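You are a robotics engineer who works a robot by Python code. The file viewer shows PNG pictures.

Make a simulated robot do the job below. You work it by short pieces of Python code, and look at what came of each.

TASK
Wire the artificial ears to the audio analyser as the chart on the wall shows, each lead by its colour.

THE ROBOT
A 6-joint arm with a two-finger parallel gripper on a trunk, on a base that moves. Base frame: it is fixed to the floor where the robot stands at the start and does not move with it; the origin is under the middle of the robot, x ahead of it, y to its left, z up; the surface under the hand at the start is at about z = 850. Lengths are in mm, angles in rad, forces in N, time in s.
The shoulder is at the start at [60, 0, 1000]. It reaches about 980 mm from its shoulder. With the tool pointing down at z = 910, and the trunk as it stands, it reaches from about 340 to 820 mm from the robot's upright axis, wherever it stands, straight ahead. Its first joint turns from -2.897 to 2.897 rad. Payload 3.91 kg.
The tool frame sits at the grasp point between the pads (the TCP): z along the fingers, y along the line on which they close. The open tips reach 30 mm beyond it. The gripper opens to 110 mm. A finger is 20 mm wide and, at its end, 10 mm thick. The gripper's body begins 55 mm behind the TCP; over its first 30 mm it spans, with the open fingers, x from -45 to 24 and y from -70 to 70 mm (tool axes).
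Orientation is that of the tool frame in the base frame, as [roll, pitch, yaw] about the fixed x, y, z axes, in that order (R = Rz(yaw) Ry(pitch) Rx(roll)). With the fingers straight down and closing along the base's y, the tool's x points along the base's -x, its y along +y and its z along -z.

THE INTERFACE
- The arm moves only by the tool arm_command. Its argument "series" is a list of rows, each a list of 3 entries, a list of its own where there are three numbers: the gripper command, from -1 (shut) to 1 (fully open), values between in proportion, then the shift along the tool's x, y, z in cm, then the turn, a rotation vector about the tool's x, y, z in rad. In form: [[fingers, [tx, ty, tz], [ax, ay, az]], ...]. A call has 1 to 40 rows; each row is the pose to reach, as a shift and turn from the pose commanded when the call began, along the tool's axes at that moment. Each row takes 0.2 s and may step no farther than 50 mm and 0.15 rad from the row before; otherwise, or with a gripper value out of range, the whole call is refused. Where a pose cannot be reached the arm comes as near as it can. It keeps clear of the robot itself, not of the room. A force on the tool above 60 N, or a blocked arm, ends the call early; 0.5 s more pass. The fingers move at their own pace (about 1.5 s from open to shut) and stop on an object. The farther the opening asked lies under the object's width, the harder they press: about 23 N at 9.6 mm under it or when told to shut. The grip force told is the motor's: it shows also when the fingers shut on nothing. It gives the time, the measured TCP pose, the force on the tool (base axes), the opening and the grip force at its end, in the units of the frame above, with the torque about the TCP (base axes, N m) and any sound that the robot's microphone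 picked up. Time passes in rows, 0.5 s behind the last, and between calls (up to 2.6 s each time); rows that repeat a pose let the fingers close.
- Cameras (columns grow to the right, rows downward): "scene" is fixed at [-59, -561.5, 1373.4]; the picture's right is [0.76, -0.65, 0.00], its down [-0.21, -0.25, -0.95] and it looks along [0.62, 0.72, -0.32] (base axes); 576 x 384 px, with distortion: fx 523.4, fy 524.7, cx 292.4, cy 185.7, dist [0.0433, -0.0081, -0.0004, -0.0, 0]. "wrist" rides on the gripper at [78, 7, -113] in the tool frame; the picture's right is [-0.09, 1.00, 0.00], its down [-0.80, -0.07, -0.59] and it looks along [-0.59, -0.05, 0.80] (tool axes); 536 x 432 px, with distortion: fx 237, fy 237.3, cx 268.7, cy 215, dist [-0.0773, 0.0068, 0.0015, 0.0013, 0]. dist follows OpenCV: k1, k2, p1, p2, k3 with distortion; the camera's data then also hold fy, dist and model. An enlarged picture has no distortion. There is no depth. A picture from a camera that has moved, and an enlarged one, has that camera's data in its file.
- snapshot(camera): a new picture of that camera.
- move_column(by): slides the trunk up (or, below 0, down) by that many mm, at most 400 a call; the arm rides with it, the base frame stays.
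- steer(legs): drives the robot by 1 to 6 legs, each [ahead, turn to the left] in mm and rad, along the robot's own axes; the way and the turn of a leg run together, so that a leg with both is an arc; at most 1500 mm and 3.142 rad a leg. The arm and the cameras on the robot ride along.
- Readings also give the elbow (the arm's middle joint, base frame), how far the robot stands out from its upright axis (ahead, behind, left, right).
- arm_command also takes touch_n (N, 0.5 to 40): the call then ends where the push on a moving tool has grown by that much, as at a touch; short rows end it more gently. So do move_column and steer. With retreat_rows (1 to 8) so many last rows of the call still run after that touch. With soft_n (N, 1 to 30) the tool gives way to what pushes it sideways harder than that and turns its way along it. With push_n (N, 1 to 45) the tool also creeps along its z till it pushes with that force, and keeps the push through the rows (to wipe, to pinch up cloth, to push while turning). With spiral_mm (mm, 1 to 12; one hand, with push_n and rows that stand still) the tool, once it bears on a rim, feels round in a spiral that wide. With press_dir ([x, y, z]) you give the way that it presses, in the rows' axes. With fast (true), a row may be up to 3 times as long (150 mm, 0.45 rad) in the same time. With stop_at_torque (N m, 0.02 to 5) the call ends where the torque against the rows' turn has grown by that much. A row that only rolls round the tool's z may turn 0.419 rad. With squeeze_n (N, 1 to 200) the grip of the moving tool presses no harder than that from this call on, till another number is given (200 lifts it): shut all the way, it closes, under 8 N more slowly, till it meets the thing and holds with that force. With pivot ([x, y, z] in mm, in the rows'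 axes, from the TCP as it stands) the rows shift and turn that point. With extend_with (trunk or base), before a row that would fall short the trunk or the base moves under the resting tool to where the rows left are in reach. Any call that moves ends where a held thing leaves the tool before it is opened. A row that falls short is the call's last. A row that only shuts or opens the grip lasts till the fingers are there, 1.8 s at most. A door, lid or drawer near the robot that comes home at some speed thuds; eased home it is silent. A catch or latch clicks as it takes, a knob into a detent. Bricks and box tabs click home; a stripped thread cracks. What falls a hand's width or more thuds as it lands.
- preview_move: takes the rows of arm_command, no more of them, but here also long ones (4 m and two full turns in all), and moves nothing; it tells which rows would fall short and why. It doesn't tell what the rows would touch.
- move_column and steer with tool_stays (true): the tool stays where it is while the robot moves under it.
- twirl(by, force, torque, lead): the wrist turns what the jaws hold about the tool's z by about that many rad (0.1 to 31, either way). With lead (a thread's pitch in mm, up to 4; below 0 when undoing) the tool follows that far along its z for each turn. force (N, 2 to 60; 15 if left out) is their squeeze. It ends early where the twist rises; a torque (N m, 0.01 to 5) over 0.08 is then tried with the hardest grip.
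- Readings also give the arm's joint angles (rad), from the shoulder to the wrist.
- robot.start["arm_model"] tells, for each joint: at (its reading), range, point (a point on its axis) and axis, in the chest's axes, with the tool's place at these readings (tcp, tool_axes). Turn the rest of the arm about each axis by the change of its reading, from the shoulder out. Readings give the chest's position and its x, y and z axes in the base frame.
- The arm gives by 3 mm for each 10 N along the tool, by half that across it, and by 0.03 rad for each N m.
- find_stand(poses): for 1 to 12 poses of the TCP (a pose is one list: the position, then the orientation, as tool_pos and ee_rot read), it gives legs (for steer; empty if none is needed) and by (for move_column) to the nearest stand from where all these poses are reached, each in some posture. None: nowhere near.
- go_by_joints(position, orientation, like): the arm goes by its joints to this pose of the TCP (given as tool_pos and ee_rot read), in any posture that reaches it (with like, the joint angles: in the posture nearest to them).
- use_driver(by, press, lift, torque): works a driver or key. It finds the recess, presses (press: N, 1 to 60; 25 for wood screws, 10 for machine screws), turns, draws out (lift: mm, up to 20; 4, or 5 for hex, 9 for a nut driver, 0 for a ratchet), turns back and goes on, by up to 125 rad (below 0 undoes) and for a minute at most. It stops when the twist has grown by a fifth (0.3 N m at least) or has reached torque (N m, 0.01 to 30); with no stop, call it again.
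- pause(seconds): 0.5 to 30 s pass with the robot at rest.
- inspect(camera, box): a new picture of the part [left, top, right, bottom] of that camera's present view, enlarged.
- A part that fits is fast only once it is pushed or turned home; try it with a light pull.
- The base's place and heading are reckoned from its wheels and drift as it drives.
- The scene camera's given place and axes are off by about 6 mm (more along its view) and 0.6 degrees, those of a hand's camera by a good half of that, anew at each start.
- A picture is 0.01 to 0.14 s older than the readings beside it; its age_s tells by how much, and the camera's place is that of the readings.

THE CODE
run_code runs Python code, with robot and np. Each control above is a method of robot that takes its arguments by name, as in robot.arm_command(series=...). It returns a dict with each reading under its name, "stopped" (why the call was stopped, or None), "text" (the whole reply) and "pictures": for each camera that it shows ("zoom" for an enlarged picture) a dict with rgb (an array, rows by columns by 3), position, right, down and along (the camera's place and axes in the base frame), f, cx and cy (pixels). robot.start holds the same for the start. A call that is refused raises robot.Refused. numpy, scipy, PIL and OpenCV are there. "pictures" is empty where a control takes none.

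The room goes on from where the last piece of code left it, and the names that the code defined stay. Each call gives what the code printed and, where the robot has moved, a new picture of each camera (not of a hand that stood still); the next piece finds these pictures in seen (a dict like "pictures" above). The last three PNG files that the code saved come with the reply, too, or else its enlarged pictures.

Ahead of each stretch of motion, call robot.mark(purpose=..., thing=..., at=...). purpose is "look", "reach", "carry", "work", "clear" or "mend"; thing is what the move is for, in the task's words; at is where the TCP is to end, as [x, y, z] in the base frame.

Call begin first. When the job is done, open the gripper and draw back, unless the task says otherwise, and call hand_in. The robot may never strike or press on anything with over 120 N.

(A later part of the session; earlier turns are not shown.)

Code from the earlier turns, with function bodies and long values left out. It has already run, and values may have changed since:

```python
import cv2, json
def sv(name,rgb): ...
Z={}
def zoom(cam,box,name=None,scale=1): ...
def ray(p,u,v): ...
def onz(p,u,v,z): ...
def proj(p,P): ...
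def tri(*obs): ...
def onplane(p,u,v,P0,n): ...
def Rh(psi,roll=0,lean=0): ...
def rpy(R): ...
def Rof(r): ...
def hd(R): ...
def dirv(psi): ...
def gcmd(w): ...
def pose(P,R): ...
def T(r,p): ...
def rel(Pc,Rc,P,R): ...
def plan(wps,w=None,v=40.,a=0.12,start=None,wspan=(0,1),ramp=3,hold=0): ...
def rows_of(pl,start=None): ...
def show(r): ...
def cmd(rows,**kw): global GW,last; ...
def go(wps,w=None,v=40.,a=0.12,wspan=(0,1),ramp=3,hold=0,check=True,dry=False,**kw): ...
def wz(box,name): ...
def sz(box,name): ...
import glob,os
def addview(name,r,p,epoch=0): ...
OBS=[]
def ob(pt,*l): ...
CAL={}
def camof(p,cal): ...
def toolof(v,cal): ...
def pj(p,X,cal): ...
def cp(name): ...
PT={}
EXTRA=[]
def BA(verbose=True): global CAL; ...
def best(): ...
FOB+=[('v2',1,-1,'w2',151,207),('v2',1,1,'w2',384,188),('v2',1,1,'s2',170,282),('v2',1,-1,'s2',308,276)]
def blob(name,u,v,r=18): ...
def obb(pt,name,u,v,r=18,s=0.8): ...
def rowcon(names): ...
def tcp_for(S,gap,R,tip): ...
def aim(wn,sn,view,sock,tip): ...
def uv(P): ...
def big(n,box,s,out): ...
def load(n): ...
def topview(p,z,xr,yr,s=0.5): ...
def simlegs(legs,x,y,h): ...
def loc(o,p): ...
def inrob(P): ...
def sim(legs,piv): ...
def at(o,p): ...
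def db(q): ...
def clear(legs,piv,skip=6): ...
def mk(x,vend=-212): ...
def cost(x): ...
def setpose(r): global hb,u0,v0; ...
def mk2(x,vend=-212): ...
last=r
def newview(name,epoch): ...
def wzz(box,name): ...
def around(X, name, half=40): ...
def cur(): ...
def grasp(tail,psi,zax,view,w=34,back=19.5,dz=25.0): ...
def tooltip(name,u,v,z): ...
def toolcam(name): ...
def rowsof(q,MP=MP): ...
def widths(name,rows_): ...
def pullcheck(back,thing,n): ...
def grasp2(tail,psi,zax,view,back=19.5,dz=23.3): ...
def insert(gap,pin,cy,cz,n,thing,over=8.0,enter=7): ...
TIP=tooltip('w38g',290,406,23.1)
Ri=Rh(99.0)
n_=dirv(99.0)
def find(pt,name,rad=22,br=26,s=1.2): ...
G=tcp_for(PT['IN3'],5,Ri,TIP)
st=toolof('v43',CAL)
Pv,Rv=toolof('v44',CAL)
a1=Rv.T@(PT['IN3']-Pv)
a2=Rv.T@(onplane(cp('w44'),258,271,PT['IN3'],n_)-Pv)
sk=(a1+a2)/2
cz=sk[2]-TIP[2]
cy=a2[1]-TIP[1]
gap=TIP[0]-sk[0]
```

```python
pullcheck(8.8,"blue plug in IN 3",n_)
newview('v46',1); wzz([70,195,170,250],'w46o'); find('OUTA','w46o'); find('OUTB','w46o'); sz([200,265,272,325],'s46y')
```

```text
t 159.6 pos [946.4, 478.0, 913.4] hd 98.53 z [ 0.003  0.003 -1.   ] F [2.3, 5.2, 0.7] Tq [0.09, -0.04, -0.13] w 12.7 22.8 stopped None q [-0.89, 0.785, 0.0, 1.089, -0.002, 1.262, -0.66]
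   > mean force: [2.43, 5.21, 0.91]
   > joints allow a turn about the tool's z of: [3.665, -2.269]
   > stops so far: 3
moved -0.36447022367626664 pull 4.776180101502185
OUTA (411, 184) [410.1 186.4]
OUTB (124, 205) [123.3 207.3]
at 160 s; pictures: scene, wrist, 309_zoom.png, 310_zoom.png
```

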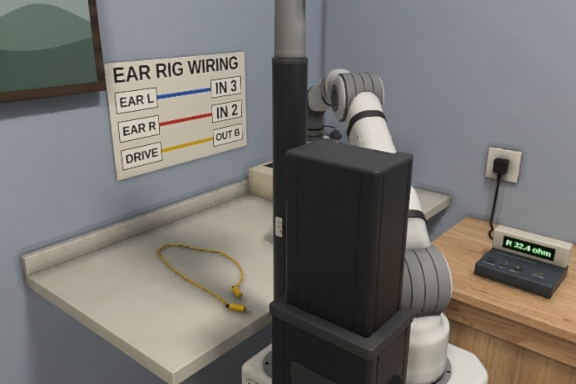

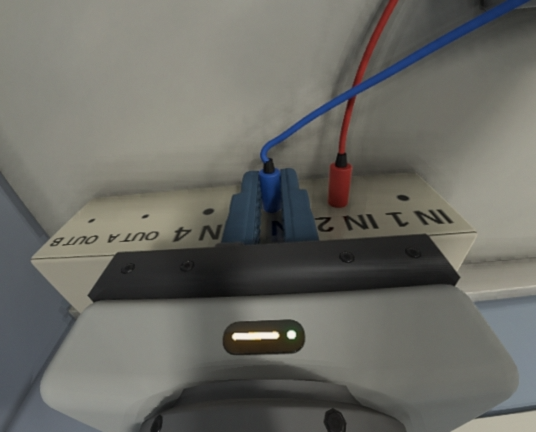

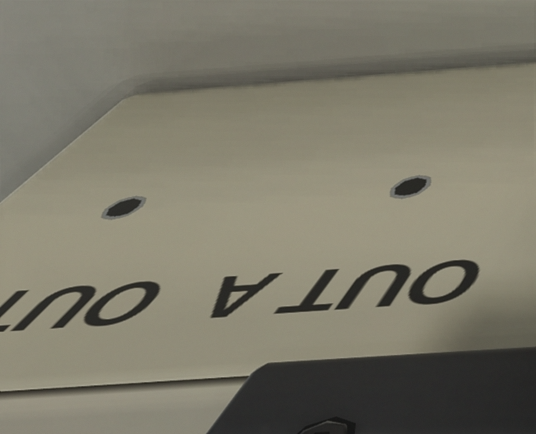

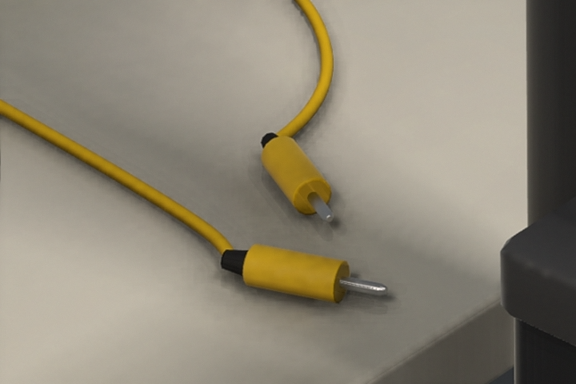

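```python
p=cp('s46y'); Y={}
for n,a_,b_ in [('Y2',(270,140),(331,220)),('Y1',(223,260),(386,290))]:
    tl=onz(p,*a_,855.9); tp=onz(p,*b_,855.9); ax=tp-tl; Y[n]=(tl,np.degrees(np.arctan2(ax[1],ax[0]))); print(n,tl,tp,Y[n][1],np.linalg.norm(ax))
Pc,Rc=cur()
for roll in (0,10,-10,20,-20):
    R=Rh(99,roll,0); G=PT['OUTB']-n_*8-R@[0,0,24]; print(roll,R[:,2],robot.preview_move(series=[[-1]+rel(Pc,Rc,G,R)])['text'][:150])
robot.mark(purpose="clear",thing="blue plug in IN 3",at=(np.array(last['tool_pos'])+[0,0,60]).tolist())
r=cmd([[gcmd(28),[-0.18,0.08,0],[0,0,0]]]*3)
robot.mark(purpose="reach",thing="yellow lead's plug",at=[442,162,880])
P,R=cur()
r=go([(P+[1,-4,50],Rh(99)),([880,360,1060],Rh(55)),([775,215,1090],Rh(-15))],w=30,v=38,a=0.14)
newview('v47',1); wzz([130,0,536,250],'w47')
```

```text
Y2 [448.549 183.273 855.9  ] [435.839 134.62  855.9  ] -104.64053620612603 50.28489806303047
Y1 [400.077 137.292 855.9  ] [425.901  94.966 855.9  ] -58.611205181233984 49.58193268728695
0 [ 0.  0. -1.] would fall short: row 1 (row 1: the arm is stretched; short by 30.0 mm and 0.0 rad; the last pose is in reach with the trunk moved by 150.0 mm; with e
10 [ 0.172  0.027 -0.985] every row is in reach
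-10 [-0.172 -0.027 -0.985] would fall short: row 1 (row 1: the arm is stretched; short by 53.0 mm and 0.052 rad; no clear posture reaches the last pose from here; it does with t
20 [ 0.338  0.054 -0.94 ] every row is in reach
-20 [-0.338 -0.054 -0.94 ] would fall short: row 1 (row 1: the arm is stretched; short by 71.0 mm and 0.175 rad; no clear posture reaches the last pose from here; it does with t
t 160.5 pos [945.4, 476.3, 911.9] hd 98.87 z [ 0.001  0.    -1.   ] F [-0.4, -0.2, -0.8] Tq [-0.01, -0.04, -0.03] w 27.9 0.0 stopped None q [-0.892, 0.785, 0.0, 1.094, 0.0, 1.262, -0.663]
   > mean force: [0.35, 0.26, 0.19]
   > joints allow a turn about the tool's z of: [3.665, -2.269]
   > stops so far: 3
t 164.9 pos [788.8, 211.2, 1091.7] hd -15.56 z [-0.001  0.002 -1.   ] F [0.1, 0.8, 0.6] Tq [0.04, 0.01, 0.02] w 29.9 0.1 stopped None q [-0.911, -0.105, 0.0, 1.892, 0.002, 1.353, 1.353]
   > joints allow a turn about the tool's z of: [1.571, -4.363]
   > stops so far: 3
at 165 s; pictures: scene, wrist, 321_zoom.png
```

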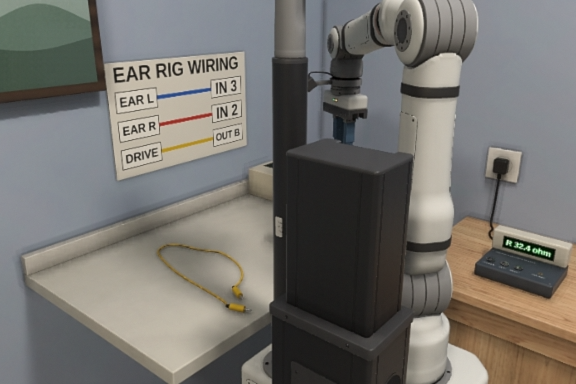

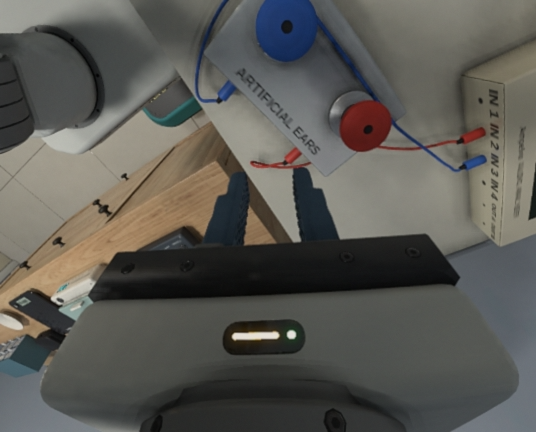

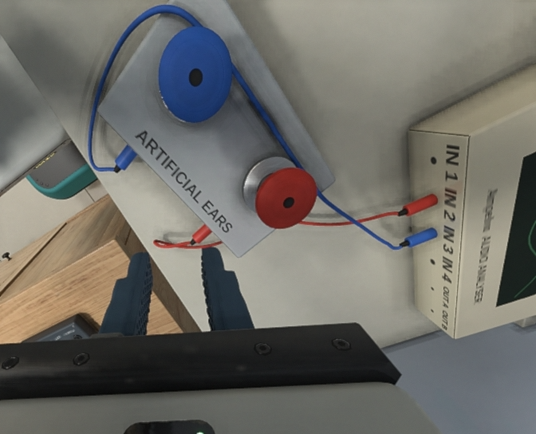

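```python
r=robot.steer(legs=[[-330,0]]); last=r; show(r); print(r['robot x, y, heading'],r['chest position']); setpose(r)
EP=2; CAL['e2']=CAL['e1'].copy()
newview('v48',2); wzz([120,40,330,210],'w48')
print(pj(Z['w48'],np.array([Y['Y2'][0],Y['Y1'][0]]),CAL))
```

```text
t 167.5 pos [458.9, 153.1, 1089.9] hd -15.45 z [-0.001  0.002 -1.   ] F [0.3, 0.4, -0.3] Tq [0.02, 0.02, 0.01] w 29.9 0.1 stopped None q [-0.911, -0.105, 0.0, 1.892, 0.002, 1.353, 1.351]
   > stops so far: 3
[228.1, -182.6, 0.171] [229.8, -179.5, 937.1]
u,v,h 197.808785683723 -214.63664483571057 0.013920367320510357
[[429.002 189.587]
 [323.256 131.443]]
at 167 s; pictures: scene, wrist, 325_zoom.png
```

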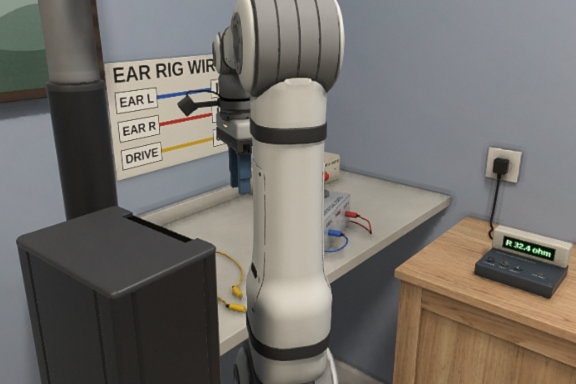

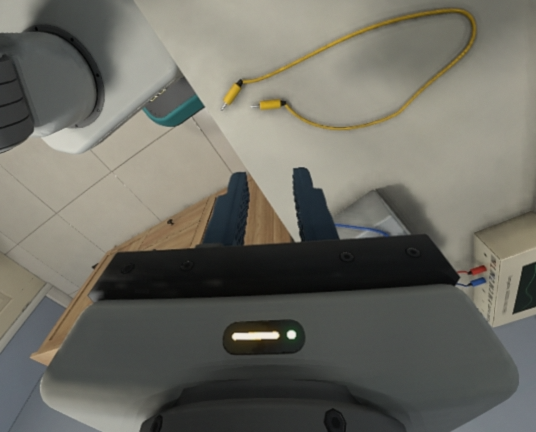

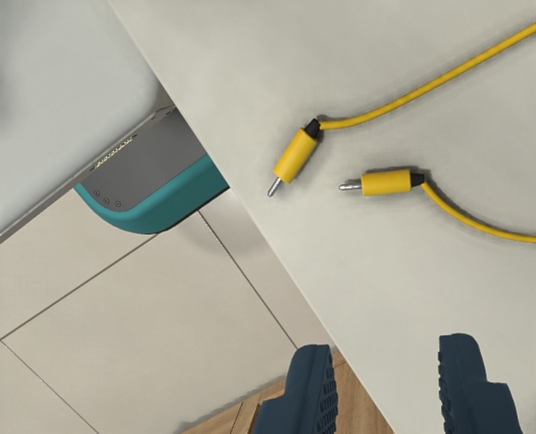

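```python
ob('Y2t',('s46y',270,140,2.5),('w48',423,179,1.5)); ob('Y2p',('s46y',331,220,2),('w48',340,188,1.5)); ob('Y1t',('s46y',223,260,2),('w48',317,122,1.5)); ob('Y1p',('s46y',386,290,2),('w48',269,194,1.5))
EXTRA.append(lambda X,c:[(X[k][2]-X['B1tail'][2]+1)/0.4 for k in ('Y2t','Y2p','Y1t','Y1p')])
wzz([450,215,530,300],'w48a'); print(pj(Z['w48a'],np.array([PT['aTL'],PT['IN1']]),CAL))
BA(['Y2t','Y2p','Y1t','Y1p','DRIVE'])
ax=PT['Y2p']-PT['Y2t']; psi=np.degrees(np.arctan2(ax[1],ax[0])); G=PT['Y2t']+19.5*dirv(psi); G[2]=879.5; print(psi,G)
r=go([(G+[2,0,110],Rh(-75)),(G+[0,0,40],Rh(psi))],w=30,v=30,a=0.14,hold=1)
if r: newview('v49',2); wzz([215,115,325,215],'w49')
```

```text
[[315.504 233.818]
 [227.191 204.734]]
cost 39.39614809135083 174
s [ 1.994 -2.845  3.897] [-0.365  0.572 -0.196] +- [1.683 1.642 1.586] [0.071 0.092 0.077]
w [ 0.09  -1.183 -0.611] [ 0.227  0.053 -0.254] +- [0.353 0.256 0.516] [0.077 0.081 0.07 ]
fing [0.055 0.235 0.037] [] +- [0.137 0.144 0.296] []
e1 [-12.427   3.95   -0.323] [0.145] +- [0.813 0.745 0.611] [0.105]
e2 [-6.316  6.047  0.141] [0.26] +- [2.533 5.76  0.995] [0.781]
DRIVE [772.744 217.647 889.29 ] [0.594 0.663 0.695]
Y1p [425.885  95.264 855.524] [1.    1.088 0.746]
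Y1t [400.765 137.457 855.508] [0.923 1.134 0.748]
Y2p [436.552 135.628 855.375] [0.952 1.115 0.752]
Y2t [448.621 183.185 855.551] [1.039 1.203 0.756]
-104.24001464323344 [443.824 164.284 879.5  ]
t 170.7 pos [450.6, 161.3, 920.7] hd -104.48 z [-0.002 -0.003 -1.   ] F [-0.3, -0.4, -0.9] Tq [-0.03, 0.02, 0.02] w 29.9 0.0 stopped None q [-0.944, 0.059, 0.0, 2.211, 0.0, 0.874, 2.939]
   > joints allow a turn about the tool's z of: [0.0, -5.934]
   > stops so far: 3
at 171 s; pictures: scene, wrist, 327_zoom.png, 331_zoom.png
```

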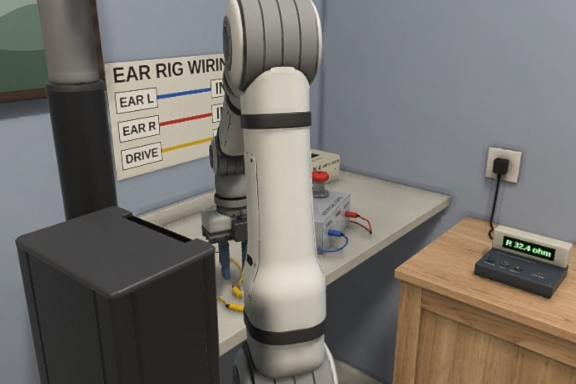

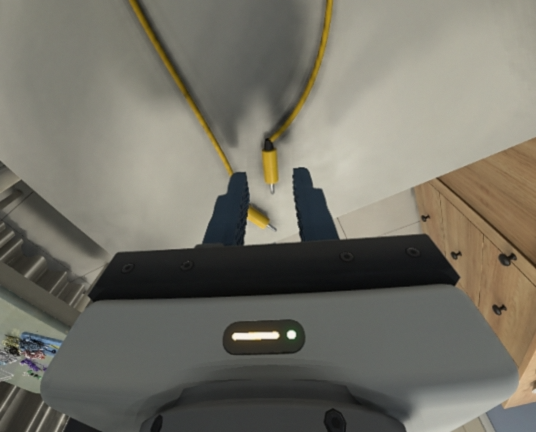

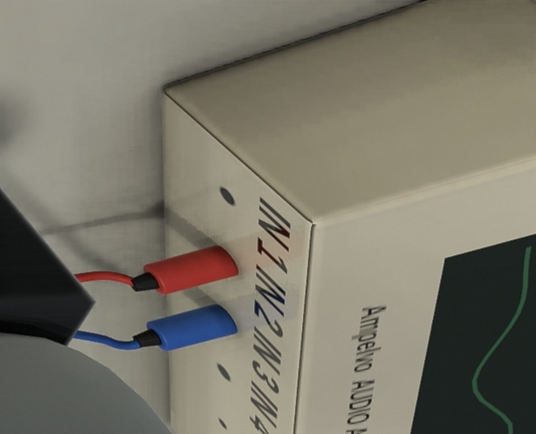

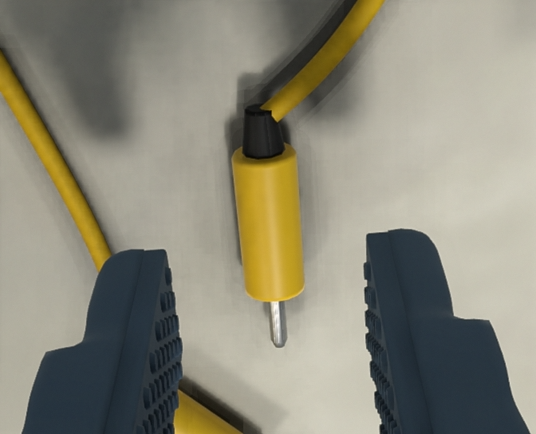

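```python
obb('IN1','w48a',227,196,14,1.2); obb('IN4','w48a',224,372,12,1.5)
ob('Y2t',('w49',260,109,2)); ob('Y2p',('w49',278,344,2))
BA(['Y2t','Y2p','DRIVE'])
p=cp('w49'); tl=onz(p,260,109,855.8); tp=onz(p,278,344,855.8); ax=tp-tl; psi=np.degrees(np.arctan2(ax[1],ax[0])); print(tl,tp,psi,np.linalg.norm(ax))
r=grasp2(tl,psi,855.8,'v49',dz=24.0)
newview('v50',2); wzz([225,145,315,245],'w50'); print(toolof('v50',CAL)[0])
```

```text
cost 39.74208826645172 182
s [ 1.82  -2.925  3.794] [-0.358  0.577 -0.193] +- [1.623 1.634 1.56 ] [0.068 0.09  0.077]
w [ 0.056 -1.145 -0.595] [ 0.233  0.042 -0.26 ] +- [0.344 0.24  0.507] [0.074 0.075 0.068]
fing [0.052 0.23  0.04 ] [] +- [0.137 0.142 0.296] []
e1 [-12.335   3.909  -0.248] [0.151] +- [0.791 0.735 0.584] [0.103]
e2 [-6.054  5.172  0.007] [0.167] +- [0.984 1.146 0.811] [0.13]
DRIVE [772.792 217.645 889.266] [0.581 0.657 0.692]
Y2p [436.31  135.54  855.404] [0.838 0.982 0.707]
Y2t [448.768 183.088 855.538] [0.841 0.979 0.719]
[448.872 183.168 855.8  ] [436.296 135.823 855.8  ] -104.87586300045535 48.98695845764077
t 172.1 pos [447.3, 160.4, 879.9] hd -105.00 z [ 0.004  0.002 -1.   ] F [0.0, -1.0, -0.1] Tq [0.04, 0.0, -0.02] w 29.9 0.0 stopped None q [-0.948, 0.119, 0.0, 2.272, -0.003, 0.747, 2.955]
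   > joints allow a turn about the tool's z of: [0.0, -5.934]
   > stops so far: 3
[442.376 163.872 880.474]
at 172 s; pictures: scene, wrist, 335_zoom.png
```

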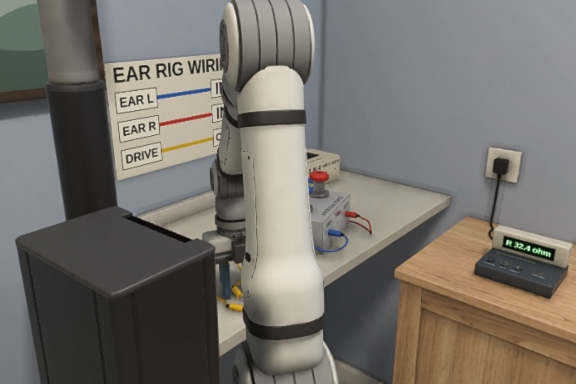

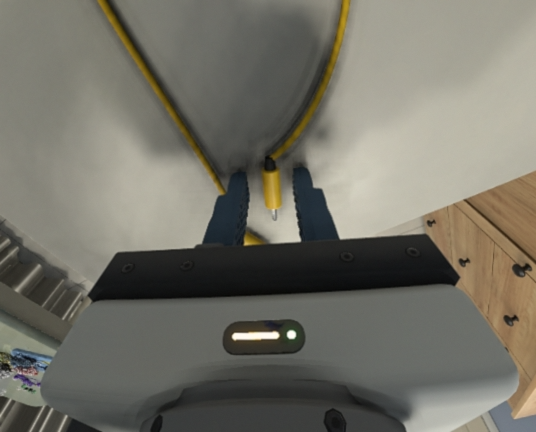

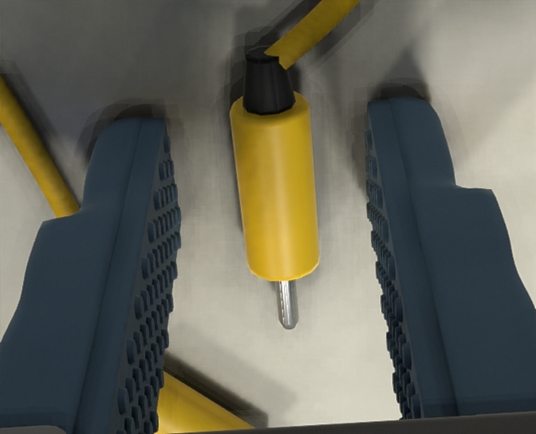

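```python
r=cmd([[gcmd(30),[0,0.06,0.06],[0,0,0]],[-1,[0,0.06,0.06],[0,0,0]],[-1,[0,0.06,0.06],[0,0,0]]])
newview('v50g',2); wzz([225,145,315,245],'w50g')
Pv,Rv=toolof('v50g',CAL); print(Pv)
Ri=Rh(115.1); n_=dirv(115.1); TIP=np.array([-29.5,-0.2,24.2]); G=tcp_for(PT['DRIVE'],6,Ri,TIP); print(G)
robot.mark(purpose="carry",thing="yellow plug to DRIVE",at=(G+[6,-5,0]).tolist())
st=(Pv,Rv)
pl=plan([(Pv+[2,0,35],Rh(-100)),([520,150,960],Rh(-35)),([640,125,975],Rh(35)),([765,135,975],Rh(100)),(G-n_*16+[0,0,35],Ri)],v=30,a=0.14,start=st,ramp=2)
rows=rows_of(pl,st); t=robot.preview_move(series=rows)['text']; print(len(rows),t)
if r['grip_width']>9 and 'every row' in t:
    r=cmd(rows); newview('v51',2); wzz([225,145,315,245],'w51g'); sz([315,195,387,255],'s51')
```

```text
t 173.2 pos [449.0, 159.4, 880.5] hd -105.00 z [ 0.004  0.002 -1.   ] F [0.3, 0.1, -0.3] Tq [0.02, -0.03, -0.01] w 10.7 23.1 stopped None q [-0.944, 0.119, 0.0, 2.272, -0.003, 0.747, 2.951]
   > mean force: [-0.1, -0.5, -0.07]
   > joints allow a turn about the tool's z of: [0.0, -5.934]
   > stops so far: 3
[443.53  162.467 880.624]
[787.67  185.412 913.466]
31 would fall short: row 25, 26, 27, 28, 29, 30, 31 (row 25: joint 6 at its end (1 is at the shoulder); short by 6.0 mm and 2.513 rad; another posture of the arm reaches the last pose; with extend_with the robot looks for a place from which the rows are in reach)
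at 173 s; pictures: scene, wrist, 339_zoom.png
```

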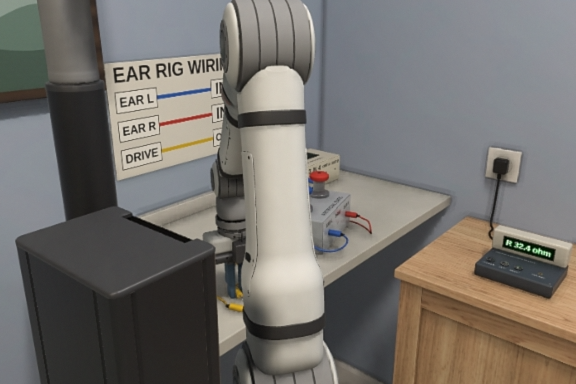

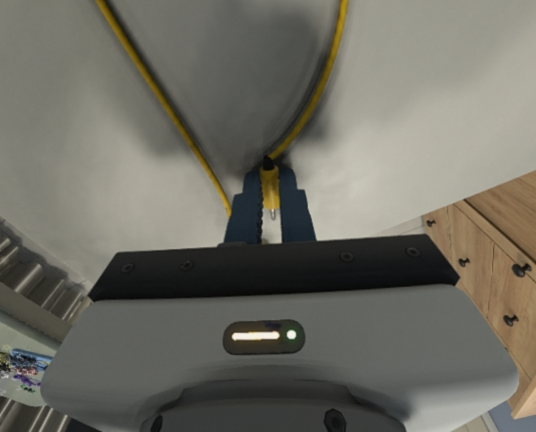

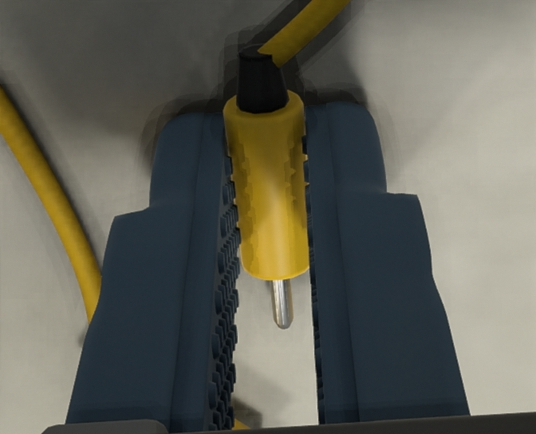

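```python
def rows_of(pl,start=None):
    Pc,Rc=start or cur(); rows=[]; prev=np.zeros(3)
    for P,R,w in pl:
        t_,rv=rel(Pc,Rc,P,R); rv=np.array(rv); m=np.linalg.norm(rv)
        if m>1e-6:
            alt=rv*(1-2*np.pi/m)
            if np.linalg.norm(alt-prev)<np.linalg.norm(rv-prev): rv=alt
        prev=rv; rows.append([gcmd(w),t_,rv.tolist()])
    return rows
rows=rows_of(pl,st); t=robot.preview_move(series=rows)['text']; print(len(rows),t)
if 'every row' in t:
    r=cmd(rows); newview('v51',2); wzz([225,145,315,245],'w51g'); sz([315,195,387,255],'s51')
```

```text
31 every row is in reach
t 179.9 pos [801.4, 167.5, 948.3] hd 114.80 z [-0.005 -0.001 -1.   ] F [-0.5, 0.3, 0.5] Tq [0.0, 0.0, -0.02] w 10.7 22.7 stopped None q [-0.407, 0.592, 0.0, 1.34, 0.002, 1.213, -1.426]
   > joints allow a turn about the tool's z of: [4.363, -1.571]
   > stops so far: 3
at 180 s; pictures: scene, wrist, 345_zoom.png, 346_zoom.png
```

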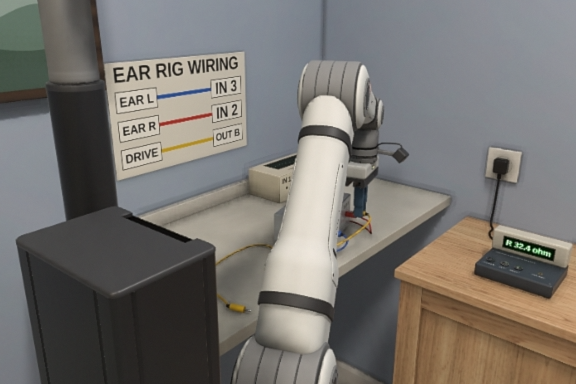

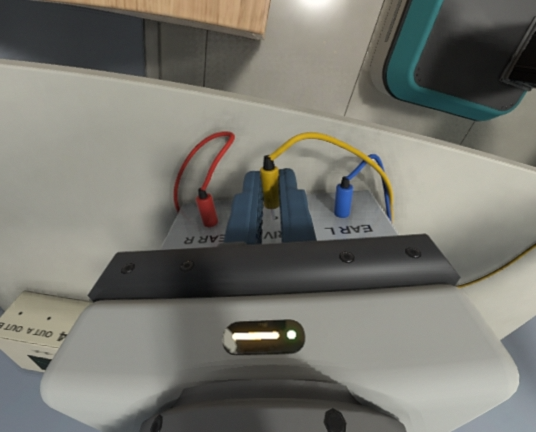

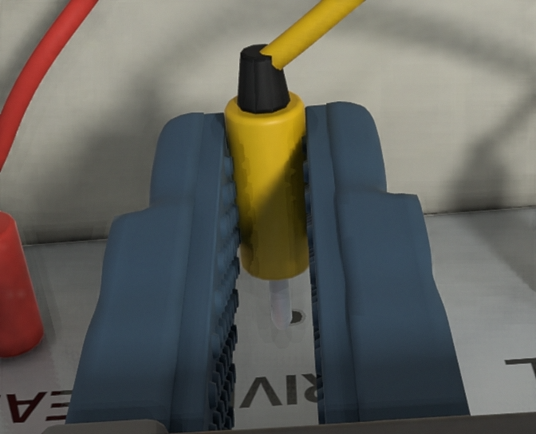

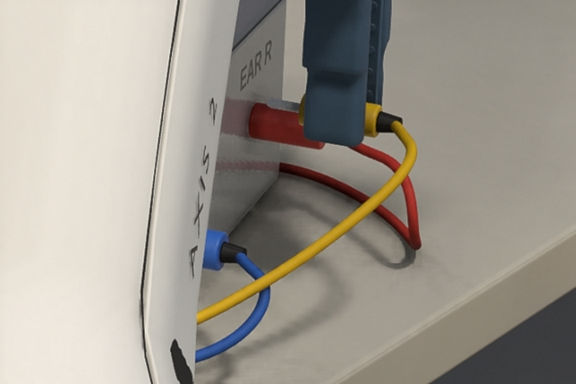

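```python
wzz([256,205,296,237],'w51'); sz([338,203,374,227],'s51p')
print(pj(Z['w51g'],PT['DRIVE'],CAL))
```

```text
[[295.164 314.926]]
at 180 s; pictures: 348_zoom.png, 349_zoom.png
```

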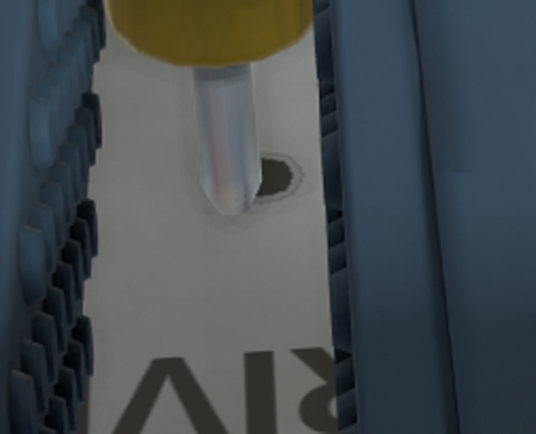

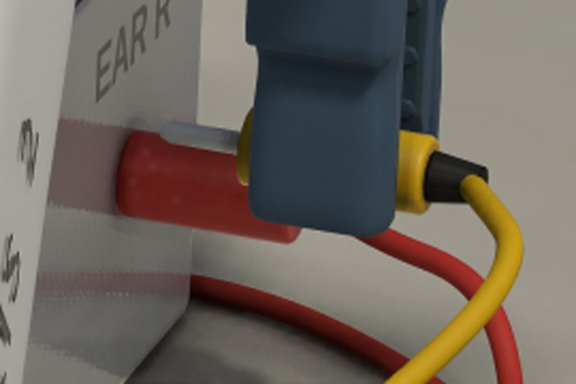

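```python
ob('DRIVE',('w51',266,177,3)); FOB+=[('v51',1,1,'w51g',306,106),('v51',1,-1,'w51g',224,113)][:0]
BA(['DRIVE'])
Pv,Rv=toolof('v51',CAL)
for n,a_,b_ in [('tip',('w51',234,210),(160,131)),('tail',('w51g',257,52),(484,184))]:
    X,e=tri((cp(a_[0]),*a_[1:]),(cp('s51p'),*b_)); print(n,Rv.T@(X-Pv),e)
TIP=tooltip('w51',234,210,24.4); print(TIP)
G=tcp_for(PT['DRIVE'],4,Ri,TIP); st=(Pv,Rv)
r=cmd(rows_of(plan([(G-n_*6+[0,0,8],Ri),(G,Ri)],v=14,start=st,ramp=2,hold=2),st))
newview('v52',2); wzz([256,205,296,237],'w52'); sz([332,210,368,234],'s52p'); wzz([225,145,315,245],'w52g')
```

```text
cost 39.83375607577796 184
s [ 1.89  -3.023  3.654] [-0.35   0.57  -0.193] +- [1.458 1.616 1.487] [0.063 0.085 0.072]
w [ 0.099 -1.174 -0.635] [ 0.229  0.054 -0.266] +- [0.327 0.226 0.498] [0.073 0.068 0.065]
fing [0.056 0.241 0.04 ] [] +- [0.137 0.14  0.296] []
e1 [-12.3     3.987  -0.243] [0.158] +- [0.682 0.712 0.581] [0.102]
e2 [-6.181  4.829 -0.093] [0.158] +- [0.684 0.821 0.716] [0.127]
DRIVE [772.823 217.725 889.263] [0.502 0.612 0.625]
tip [-29.208  -0.254  25.298] [0.1, 0.1]
tail [20.829 -0.365 25.338] [0.0, 0.0]
[-28.644  -0.221  24.4  ]
t 181.4 pos [791.6, 183.8, 912.9] hd 114.74 z [ 0.001  0.007 -1.   ] F [0.3, 0.5, -0.3] Tq [0.01, -0.03, 0.0] w 10.7 23.0 stopped None q [-0.438, 0.623, 0.0, 1.384, 0.005, 1.131, -1.396]
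   > mean force: [-0.04, 0.13, -0.27]
   > joints allow a turn about the tool's z of: [4.363, -1.571]
   > stops so far: 3
at 181 s; pictures: scene, wrist, 352_zoom.png, 353_zoom.png, 354_zoom.png
```

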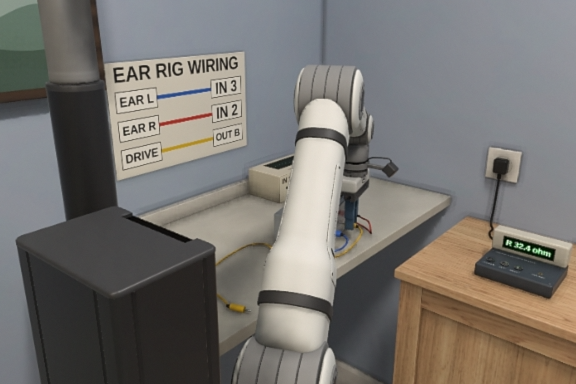

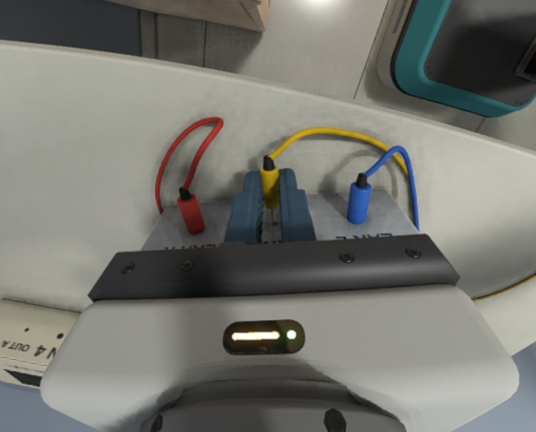

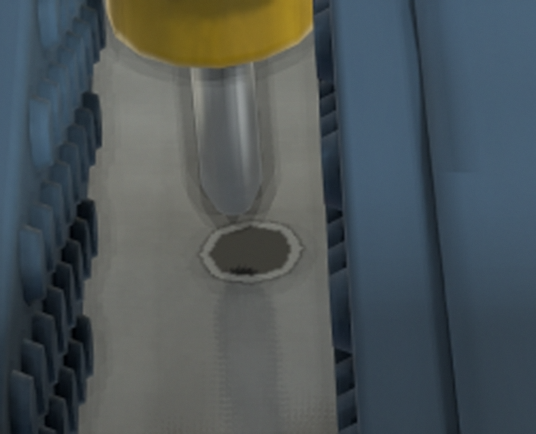

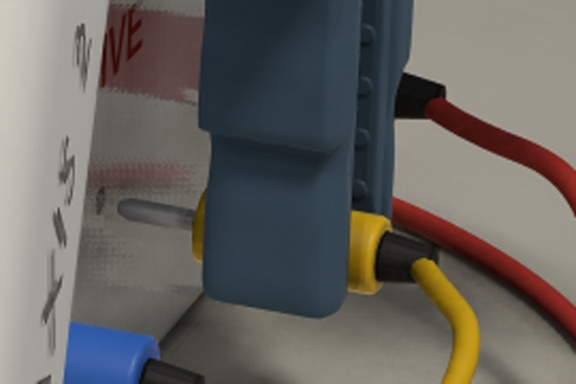

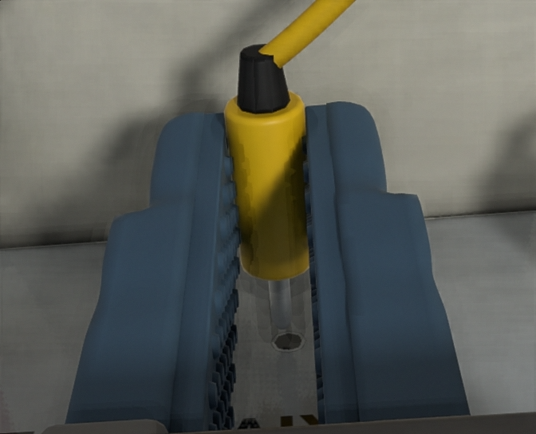

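```python
d=aim('w52','s52p','v52',[(250,251),(101,201)],[(234,210),(118,207)])
Pv,Rv=toolof('v52',CAL); print(Rv.T@(PT['DRIVE']-Pv))
insert(-d[0],13.3,d[1],d[2],n_,"yellow plug into DRIVE",over=6.0,enter=6)
newview('v53',2); wzz([225,145,315,245],'w53g'); sz([328,208,364,232],'s53p')
```

```text
sock [772.737 217.059 889.281] [-31.618   0.49   23.76 ] [0.3, 0.3] tip [-29.14   -0.24   24.548] [0.3, 0.3] diff tool [-2.478  0.731 -0.788]
[-32.185   0.131  23.782]
t 183.1 pos [787.8, 191.5, 914.1] hd 114.68 z [ 0.005  0.003 -1.   ] F [3.6, -1.7, 1.1] Tq [0.01, -0.08, -0.03] w 10.7 22.7 stopped None q [-0.452, 0.621, 0.0, 1.384, 0.002, 1.131, -1.379]
   > joints allow a turn about the tool's z of: [4.363, -1.571]
   > stops so far: 3
moved 8.584322508357662
t 185.0 pos [784.1, 198.8, 914.1] hd 114.51 z [ 0.01   0.001 -1.   ] F [9.5, -5.3, 0.8] Tq [-0.12, -0.18, -0.12] w 10.7 22.4 stopped None q [-0.469, 0.625, 0.0, 1.377, -0.005, 1.133, -1.356]
   > joints allow a turn about the tool's z of: [4.363, -1.571]
   > heard: snap
   > stops so far: 3
moved 16.763780782493644 F -8.829409150840245
at 185 s; pictures: scene, wrist, 359_zoom.png, 360_zoom.png
```

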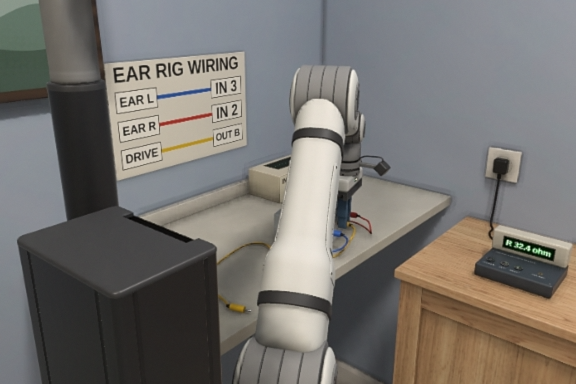

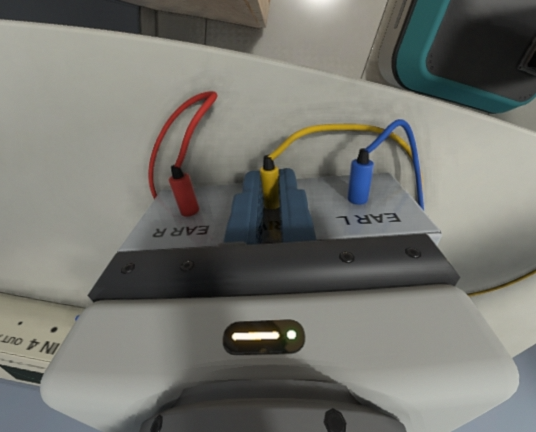

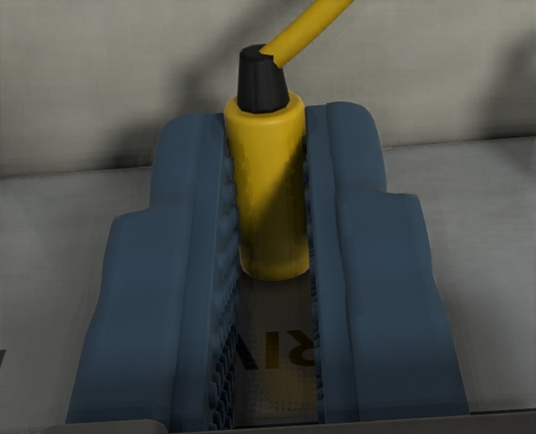

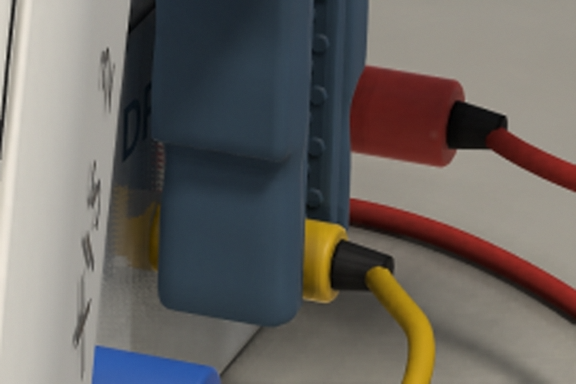

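```python
robot.mark(purpose="work",thing="yellow plug in DRIVE, light pull to check",at=last['tool_pos'])
P=cur()[0]; r=cmd([[-1,[x/10,-0.06,0],[0,0,0]] for x in (2.2,4.4,5.4,5.4,5.4,5.4)]); print('moved',(cur()[0]-P)@n_,'pull',np.array(r['mean force'])@n_)
sz([328,208,364,232],'s54p'); sz([205,285,265,325],'s54y')
```

```text
t 186.3 pos [784.3, 198.9, 913.9] hd 114.68 z [ 0.003  0.006 -1.   ] F [1.4, 2.0, 0.5] Tq [0.07, -0.04, -0.07] w 10.7 23.4 stopped None q [-0.466, 0.625, 0.0, 1.375, 0.005, 1.133, -1.367]
   > mean force: [1.88, 2.04, 0.72]
   > joints allow a turn about the tool's z of: [4.363, -1.571]
   > stops so far: 3
moved 0.006333738604567183 pull 1.049865435221392
at 186 s; pictures: scene, wrist, 363_zoom.png, 364_zoom.png
```

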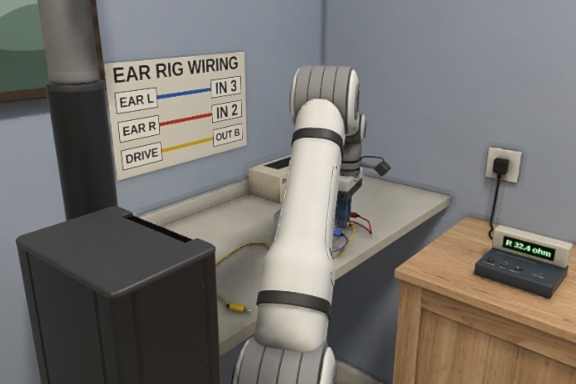

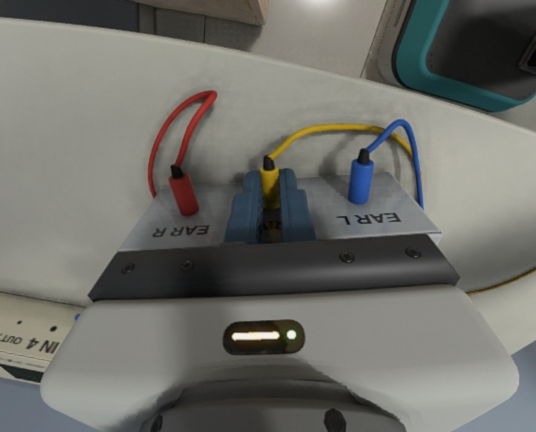

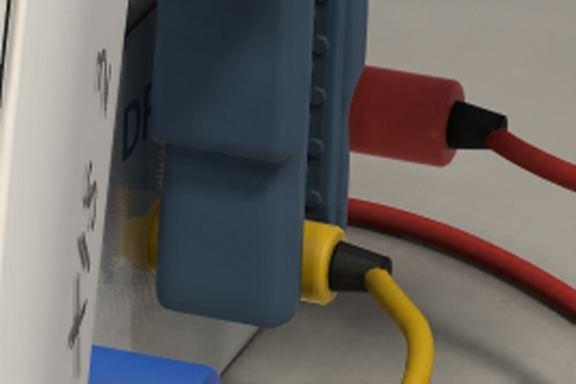

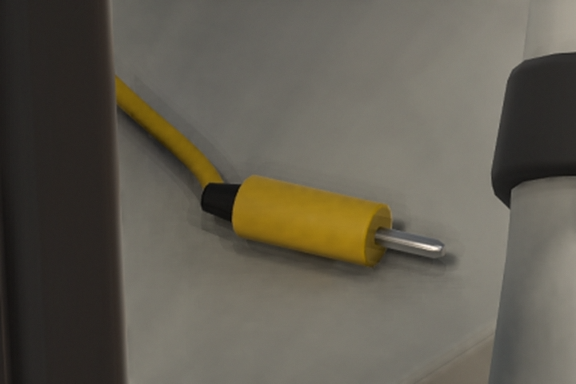

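```python
P=cur()[0]; r=cmd([[-1,[0.07,-0.03,0],[0,0,0]]]*4); print('moved',(cur()[0]-P)@n_,'pull',np.array(r['mean force'])@n_); sz([328,208,364,232],'s55p')
p=cp('s54y'); tl=onz(p,203,198,855.6); tp=onz(p,444,250,855.6); ax=tp-tl; psi=np.degrees(np.arctan2(ax[1],ax[0])); print(tl,tp,psi,np.linalg.norm(ax))
G=tl+19.5*dirv(psi); G[2]=879.5
if abs((cur()[0]-P)@n_)<2 and np.array(r['mean force'])@n_>1.2:
    robot.mark(purpose="clear",thing="yellow plug in DRIVE",at=(np.array(last['tool_pos'])+[0,0,60]).tolist())
    r=cmd([[gcmd(26),[-0.12,0,0],[0,0,0]]]*3)
    robot.mark(purpose="reach",thing="yellow lead's other plug",at=(G+[6,-5,0]).tolist())
    P,R=cur()
    r=go([(P+[2,-5,50],Rh(115)),([700,120,1010],Rh(65)),([520,120,1000],Rh(-10)),(G+[0,0,42],Rh(psi))],w=30,v=34,a=0.14,hold=1)
    if r: newview('v56',2); wzz([215,115,325,215],'w56'); sz([310,195,382,265],'s56')
```

```text
t 187.2 pos [784.2, 198.8, 913.9] hd 114.68 z [ 0.004  0.01  -1.   ] F [2.2, 5.2, 0.8] Tq [0.12, -0.07, -0.05] w 10.7 23.5 stopped None q [-0.464, 0.625, 0.0, 1.379, 0.009, 1.129, -1.368]
   > mean force: [1.92, 5.27, 0.83]
   > joints allow a turn about the tool's z of: [4.363, -1.571]
   > stops so far: 3
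moved -0.04850365858271523 pull 3.9578846791175573
[400.719 137.433 855.6  ] [424.697  93.493 855.6  ] -61.3782401136133 50.05754425794601
t 188.1 pos [783.7, 198.5, 914.2] hd 115.08 z [ 0.002 -0.    -1.   ] F [-0.2, 0.3, -0.2] Tq [0.04, 0.0, 0.02] w 25.7 0.0 stopped None q [-0.468, 0.627, 0.0, 1.374, -0.002, 1.14, -1.367]
   > mean force: [0.36, -0.19, -0.17]
   > joints allow a turn about the tool's z of: [4.363, -1.571]
   > stops so far: 3
t 193.9 pos [416.9, 117.9, 920.3] hd -61.80 z [ 0.004  0.001 -1.   ] F [0.5, -0.7, -0.3] Tq [0.0, -0.01, 0.01] w 29.8 0.1 stopped None q [-0.983, -0.072, 0.0, 2.354, -0.003, 0.855, 2.236]
   > joints allow a turn about the tool's z of: [0.698, -5.236]
   > stops so far: 3
at 194 s; pictures: scene, wrist, 367_zoom.png, 372_zoom.png, 373_zoom.png
```

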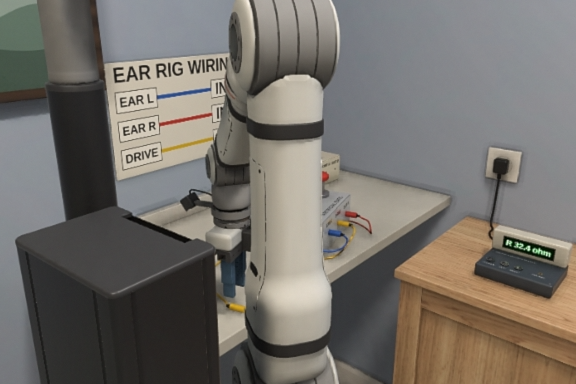

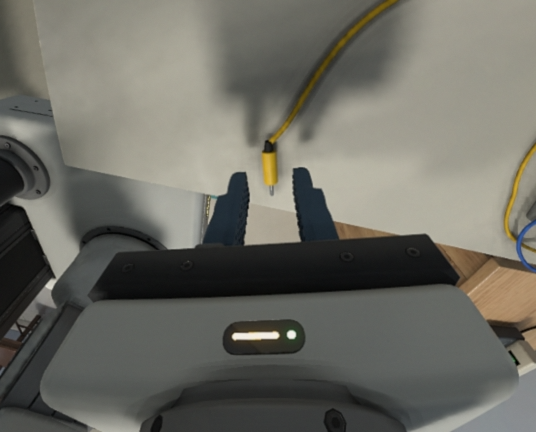

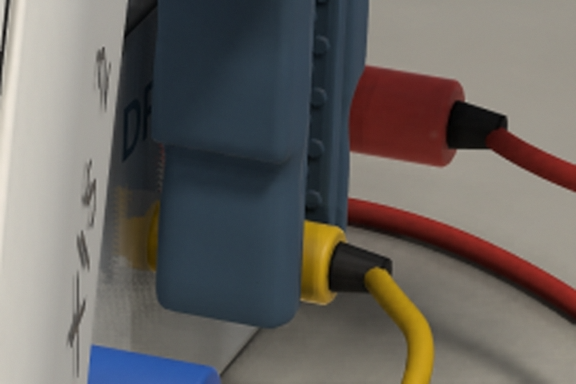

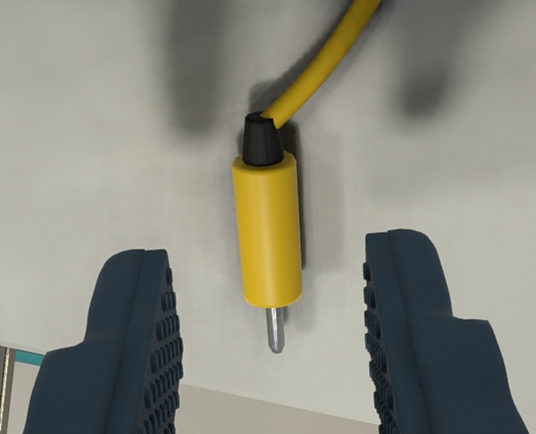

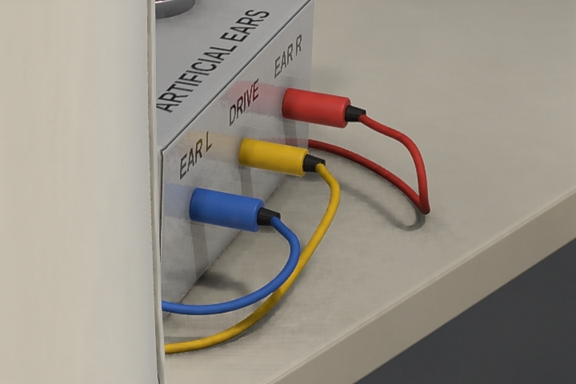

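```python
fs=sorted(f for f in os.listdir('pics') if f.endswith('wrist.json')); cand=[(f,np.linalg.norm(np.array(json.load(open('pics/'+f))['position'])-np.array(Z['w53g']['position']))) for f in fs]
f=min(cand,key=lambda c:c[1])[0][:-5]; pw=load(f); o,Rm=camof(Z['w53g'],CAL); pw.update(position=o,right=Rm[:,0],down=Rm[:,1],along=Rm[:,2])
def dense(c,n=300): c=np.array(c,float); return np.stack([np.interp(np.linspace(0,len(c)-1,n),range(len(c)),c[:,i]) for i in (0,1)],1)
for nm,wcv,scv in [('yellow',[(273,158),(290,139),(310,129),(340,127),(370,128),(395,137),(409,152),(416,170)],[(336,182),(328,220),(305,255),(280,295),(245,325),(205,343),(168,348)]),('blue',[(368,151),(385,137),(397,123),(406,124),(413,140),(418,170),(421,205)],[(285,230),(296,250),(288,278),(258,298),(210,309),(165,306)])]:
    wd=dense(wcv)
    for q in scv:
        res=[tri((cp('s56'),*q),(pw,*w_)) for w_ in wd]; k=int(np.argmin([x[1][0] for x in res])); print(nm,res[k][0].round(0),res[k][1][0])
wzz([456,110,536,290],'w56e')
```

```text
yellow [779. 170. 889.] 0.0
yellow [769. 164. 877.] 0.0
yellow [772. 179. 854.] 0.0
yellow [728. 152. 860.] 0.0
yellow [706. 150. 854.] 0.0
yellow [687. 154. 851.] 0.0
yellow [673. 160. 851.] 0.0
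blue [728. 151. 890.] 0.0
blue [723. 140. 886.] 0.0
blue [717. 139. 876.] 0.4
blue [712. 150. 865.] 0.0
blue [687. 152. 867.] 0.1
blue [674. 164. 868.] 0.1
at 194 s; pictures: 375_zoom.png
```

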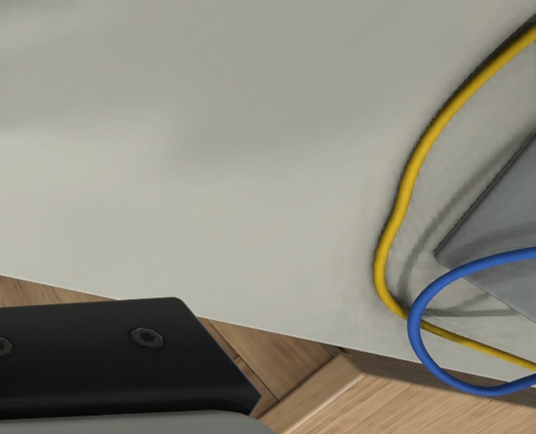

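```python
p=cp('w56'); tl2=onz(p,259,117,855.7); tp2=onz(p,276,349,855.7); ax=tp2-tl2; psi2=np.degrees(np.arctan2(ax[1],ax[0])); print(tl2,tp2,psi2,np.linalg.norm(ax))
r=grasp2(tl2,(psi+psi2)/2,855.7,'v56',dz=23.3)
newview('v57',2); wzz([225,145,315,245],'w57'); print(toolof('v57',CAL)[0])
```

```text
[402.326 137.08  855.7  ] [424.808  93.969 855.7  ] -62.45920263005588 48.62078864997036
t 195.2 pos [416.2, 116.2, 880.0] hd -61.80 z [ 0.004  0.001 -1.   ] F [-0.6, 0.0, 0.2] Tq [0.0, 0.01, -0.03] w 30.0 0.6 stopped None q [-0.977, 0.003, 0.0, 2.414, -0.002, 0.721, 2.229]
   > joints allow a turn about the tool's z of: [0.698, -5.236]
   > stops so far: 3
[410.589 119.633 879.961]
at 195 s; pictures: scene, wrist, 378_zoom.png
```

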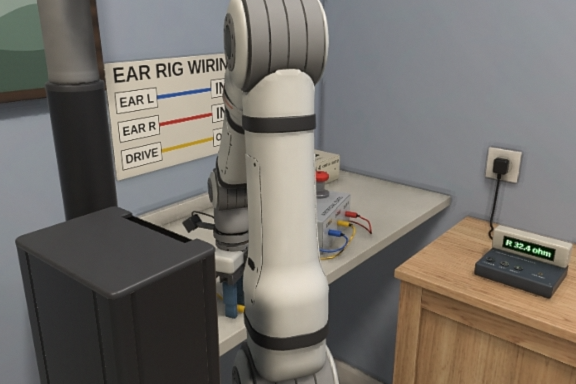

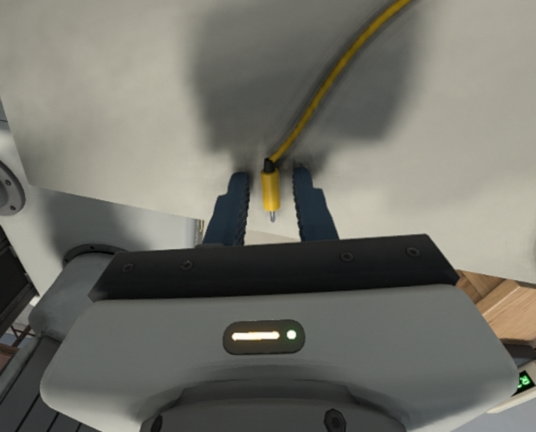

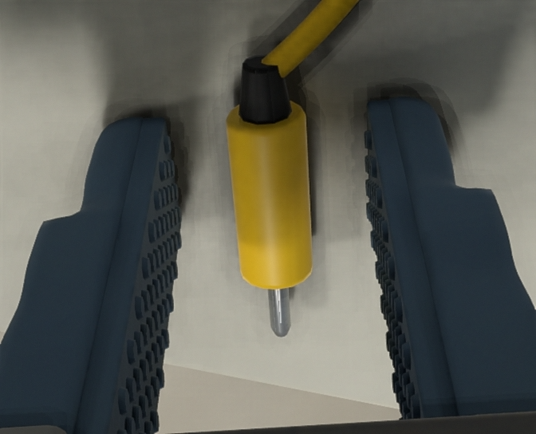

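```python
r=cmd([[gcmd(30),[0,0,0.04],[0,0,0]],[-1,[0,0,0.04],[0,0,0]],[-1,[0,0,0.04],[0,0,0]]])
newview('v57g',2); wzz([225,145,315,245],'w57g')
robot.mark(purpose="carry",thing="yellow plug to OUT B",at=[1086,499,912])
P,R=cur()
if r['grip_width']>9:
    r=go([(P+[3,0,45],Rh(-61)),([470,55,1040],Rh(-50)),([580,-100,1190],Rh(-25)),([700,-155,1255],Rh(0))],v=34,hold=1)
    if r: sz([290,150,440,320],'s58'); newview('v58',2); wzz([225,145,315,245],'w58g')
```

```text
t 196.3 pos [416.1, 115.9, 879.9] hd -61.86 z [ 0.001  0.    -1.   ] F [-1.1, -0.7, 4.0] Tq [-0.09, 0.04, 0.01] w 10.7 22.6 stopped None q [-0.976, 0.003, 0.0, 2.414, 0.0, 0.724, 2.225]
   > mean force: [-1.21, -0.7, 3.62]
   > joints allow a turn about the tool's z of: [0.698, -5.236]
   > stops so far: 3
t 200.9 pos [707.3, -158.7, 1253.2] hd -0.03 z [-0.006 -0.002 -1.   ] F [0.5, 0.1, -0.8] Tq [0.02, 0.0, 0.01] w 10.6 22.3 stopped None q [0.147, 0.084, 0.0, 1.246, -0.002, 1.82, 0.026]
   > joints allow a turn about the tool's z of: [2.967, -2.967]
   > stops so far: 3
at 201 s; pictures: scene, wrist, 382_zoom.png, 385_zoom.png, 387_zoom.png
```

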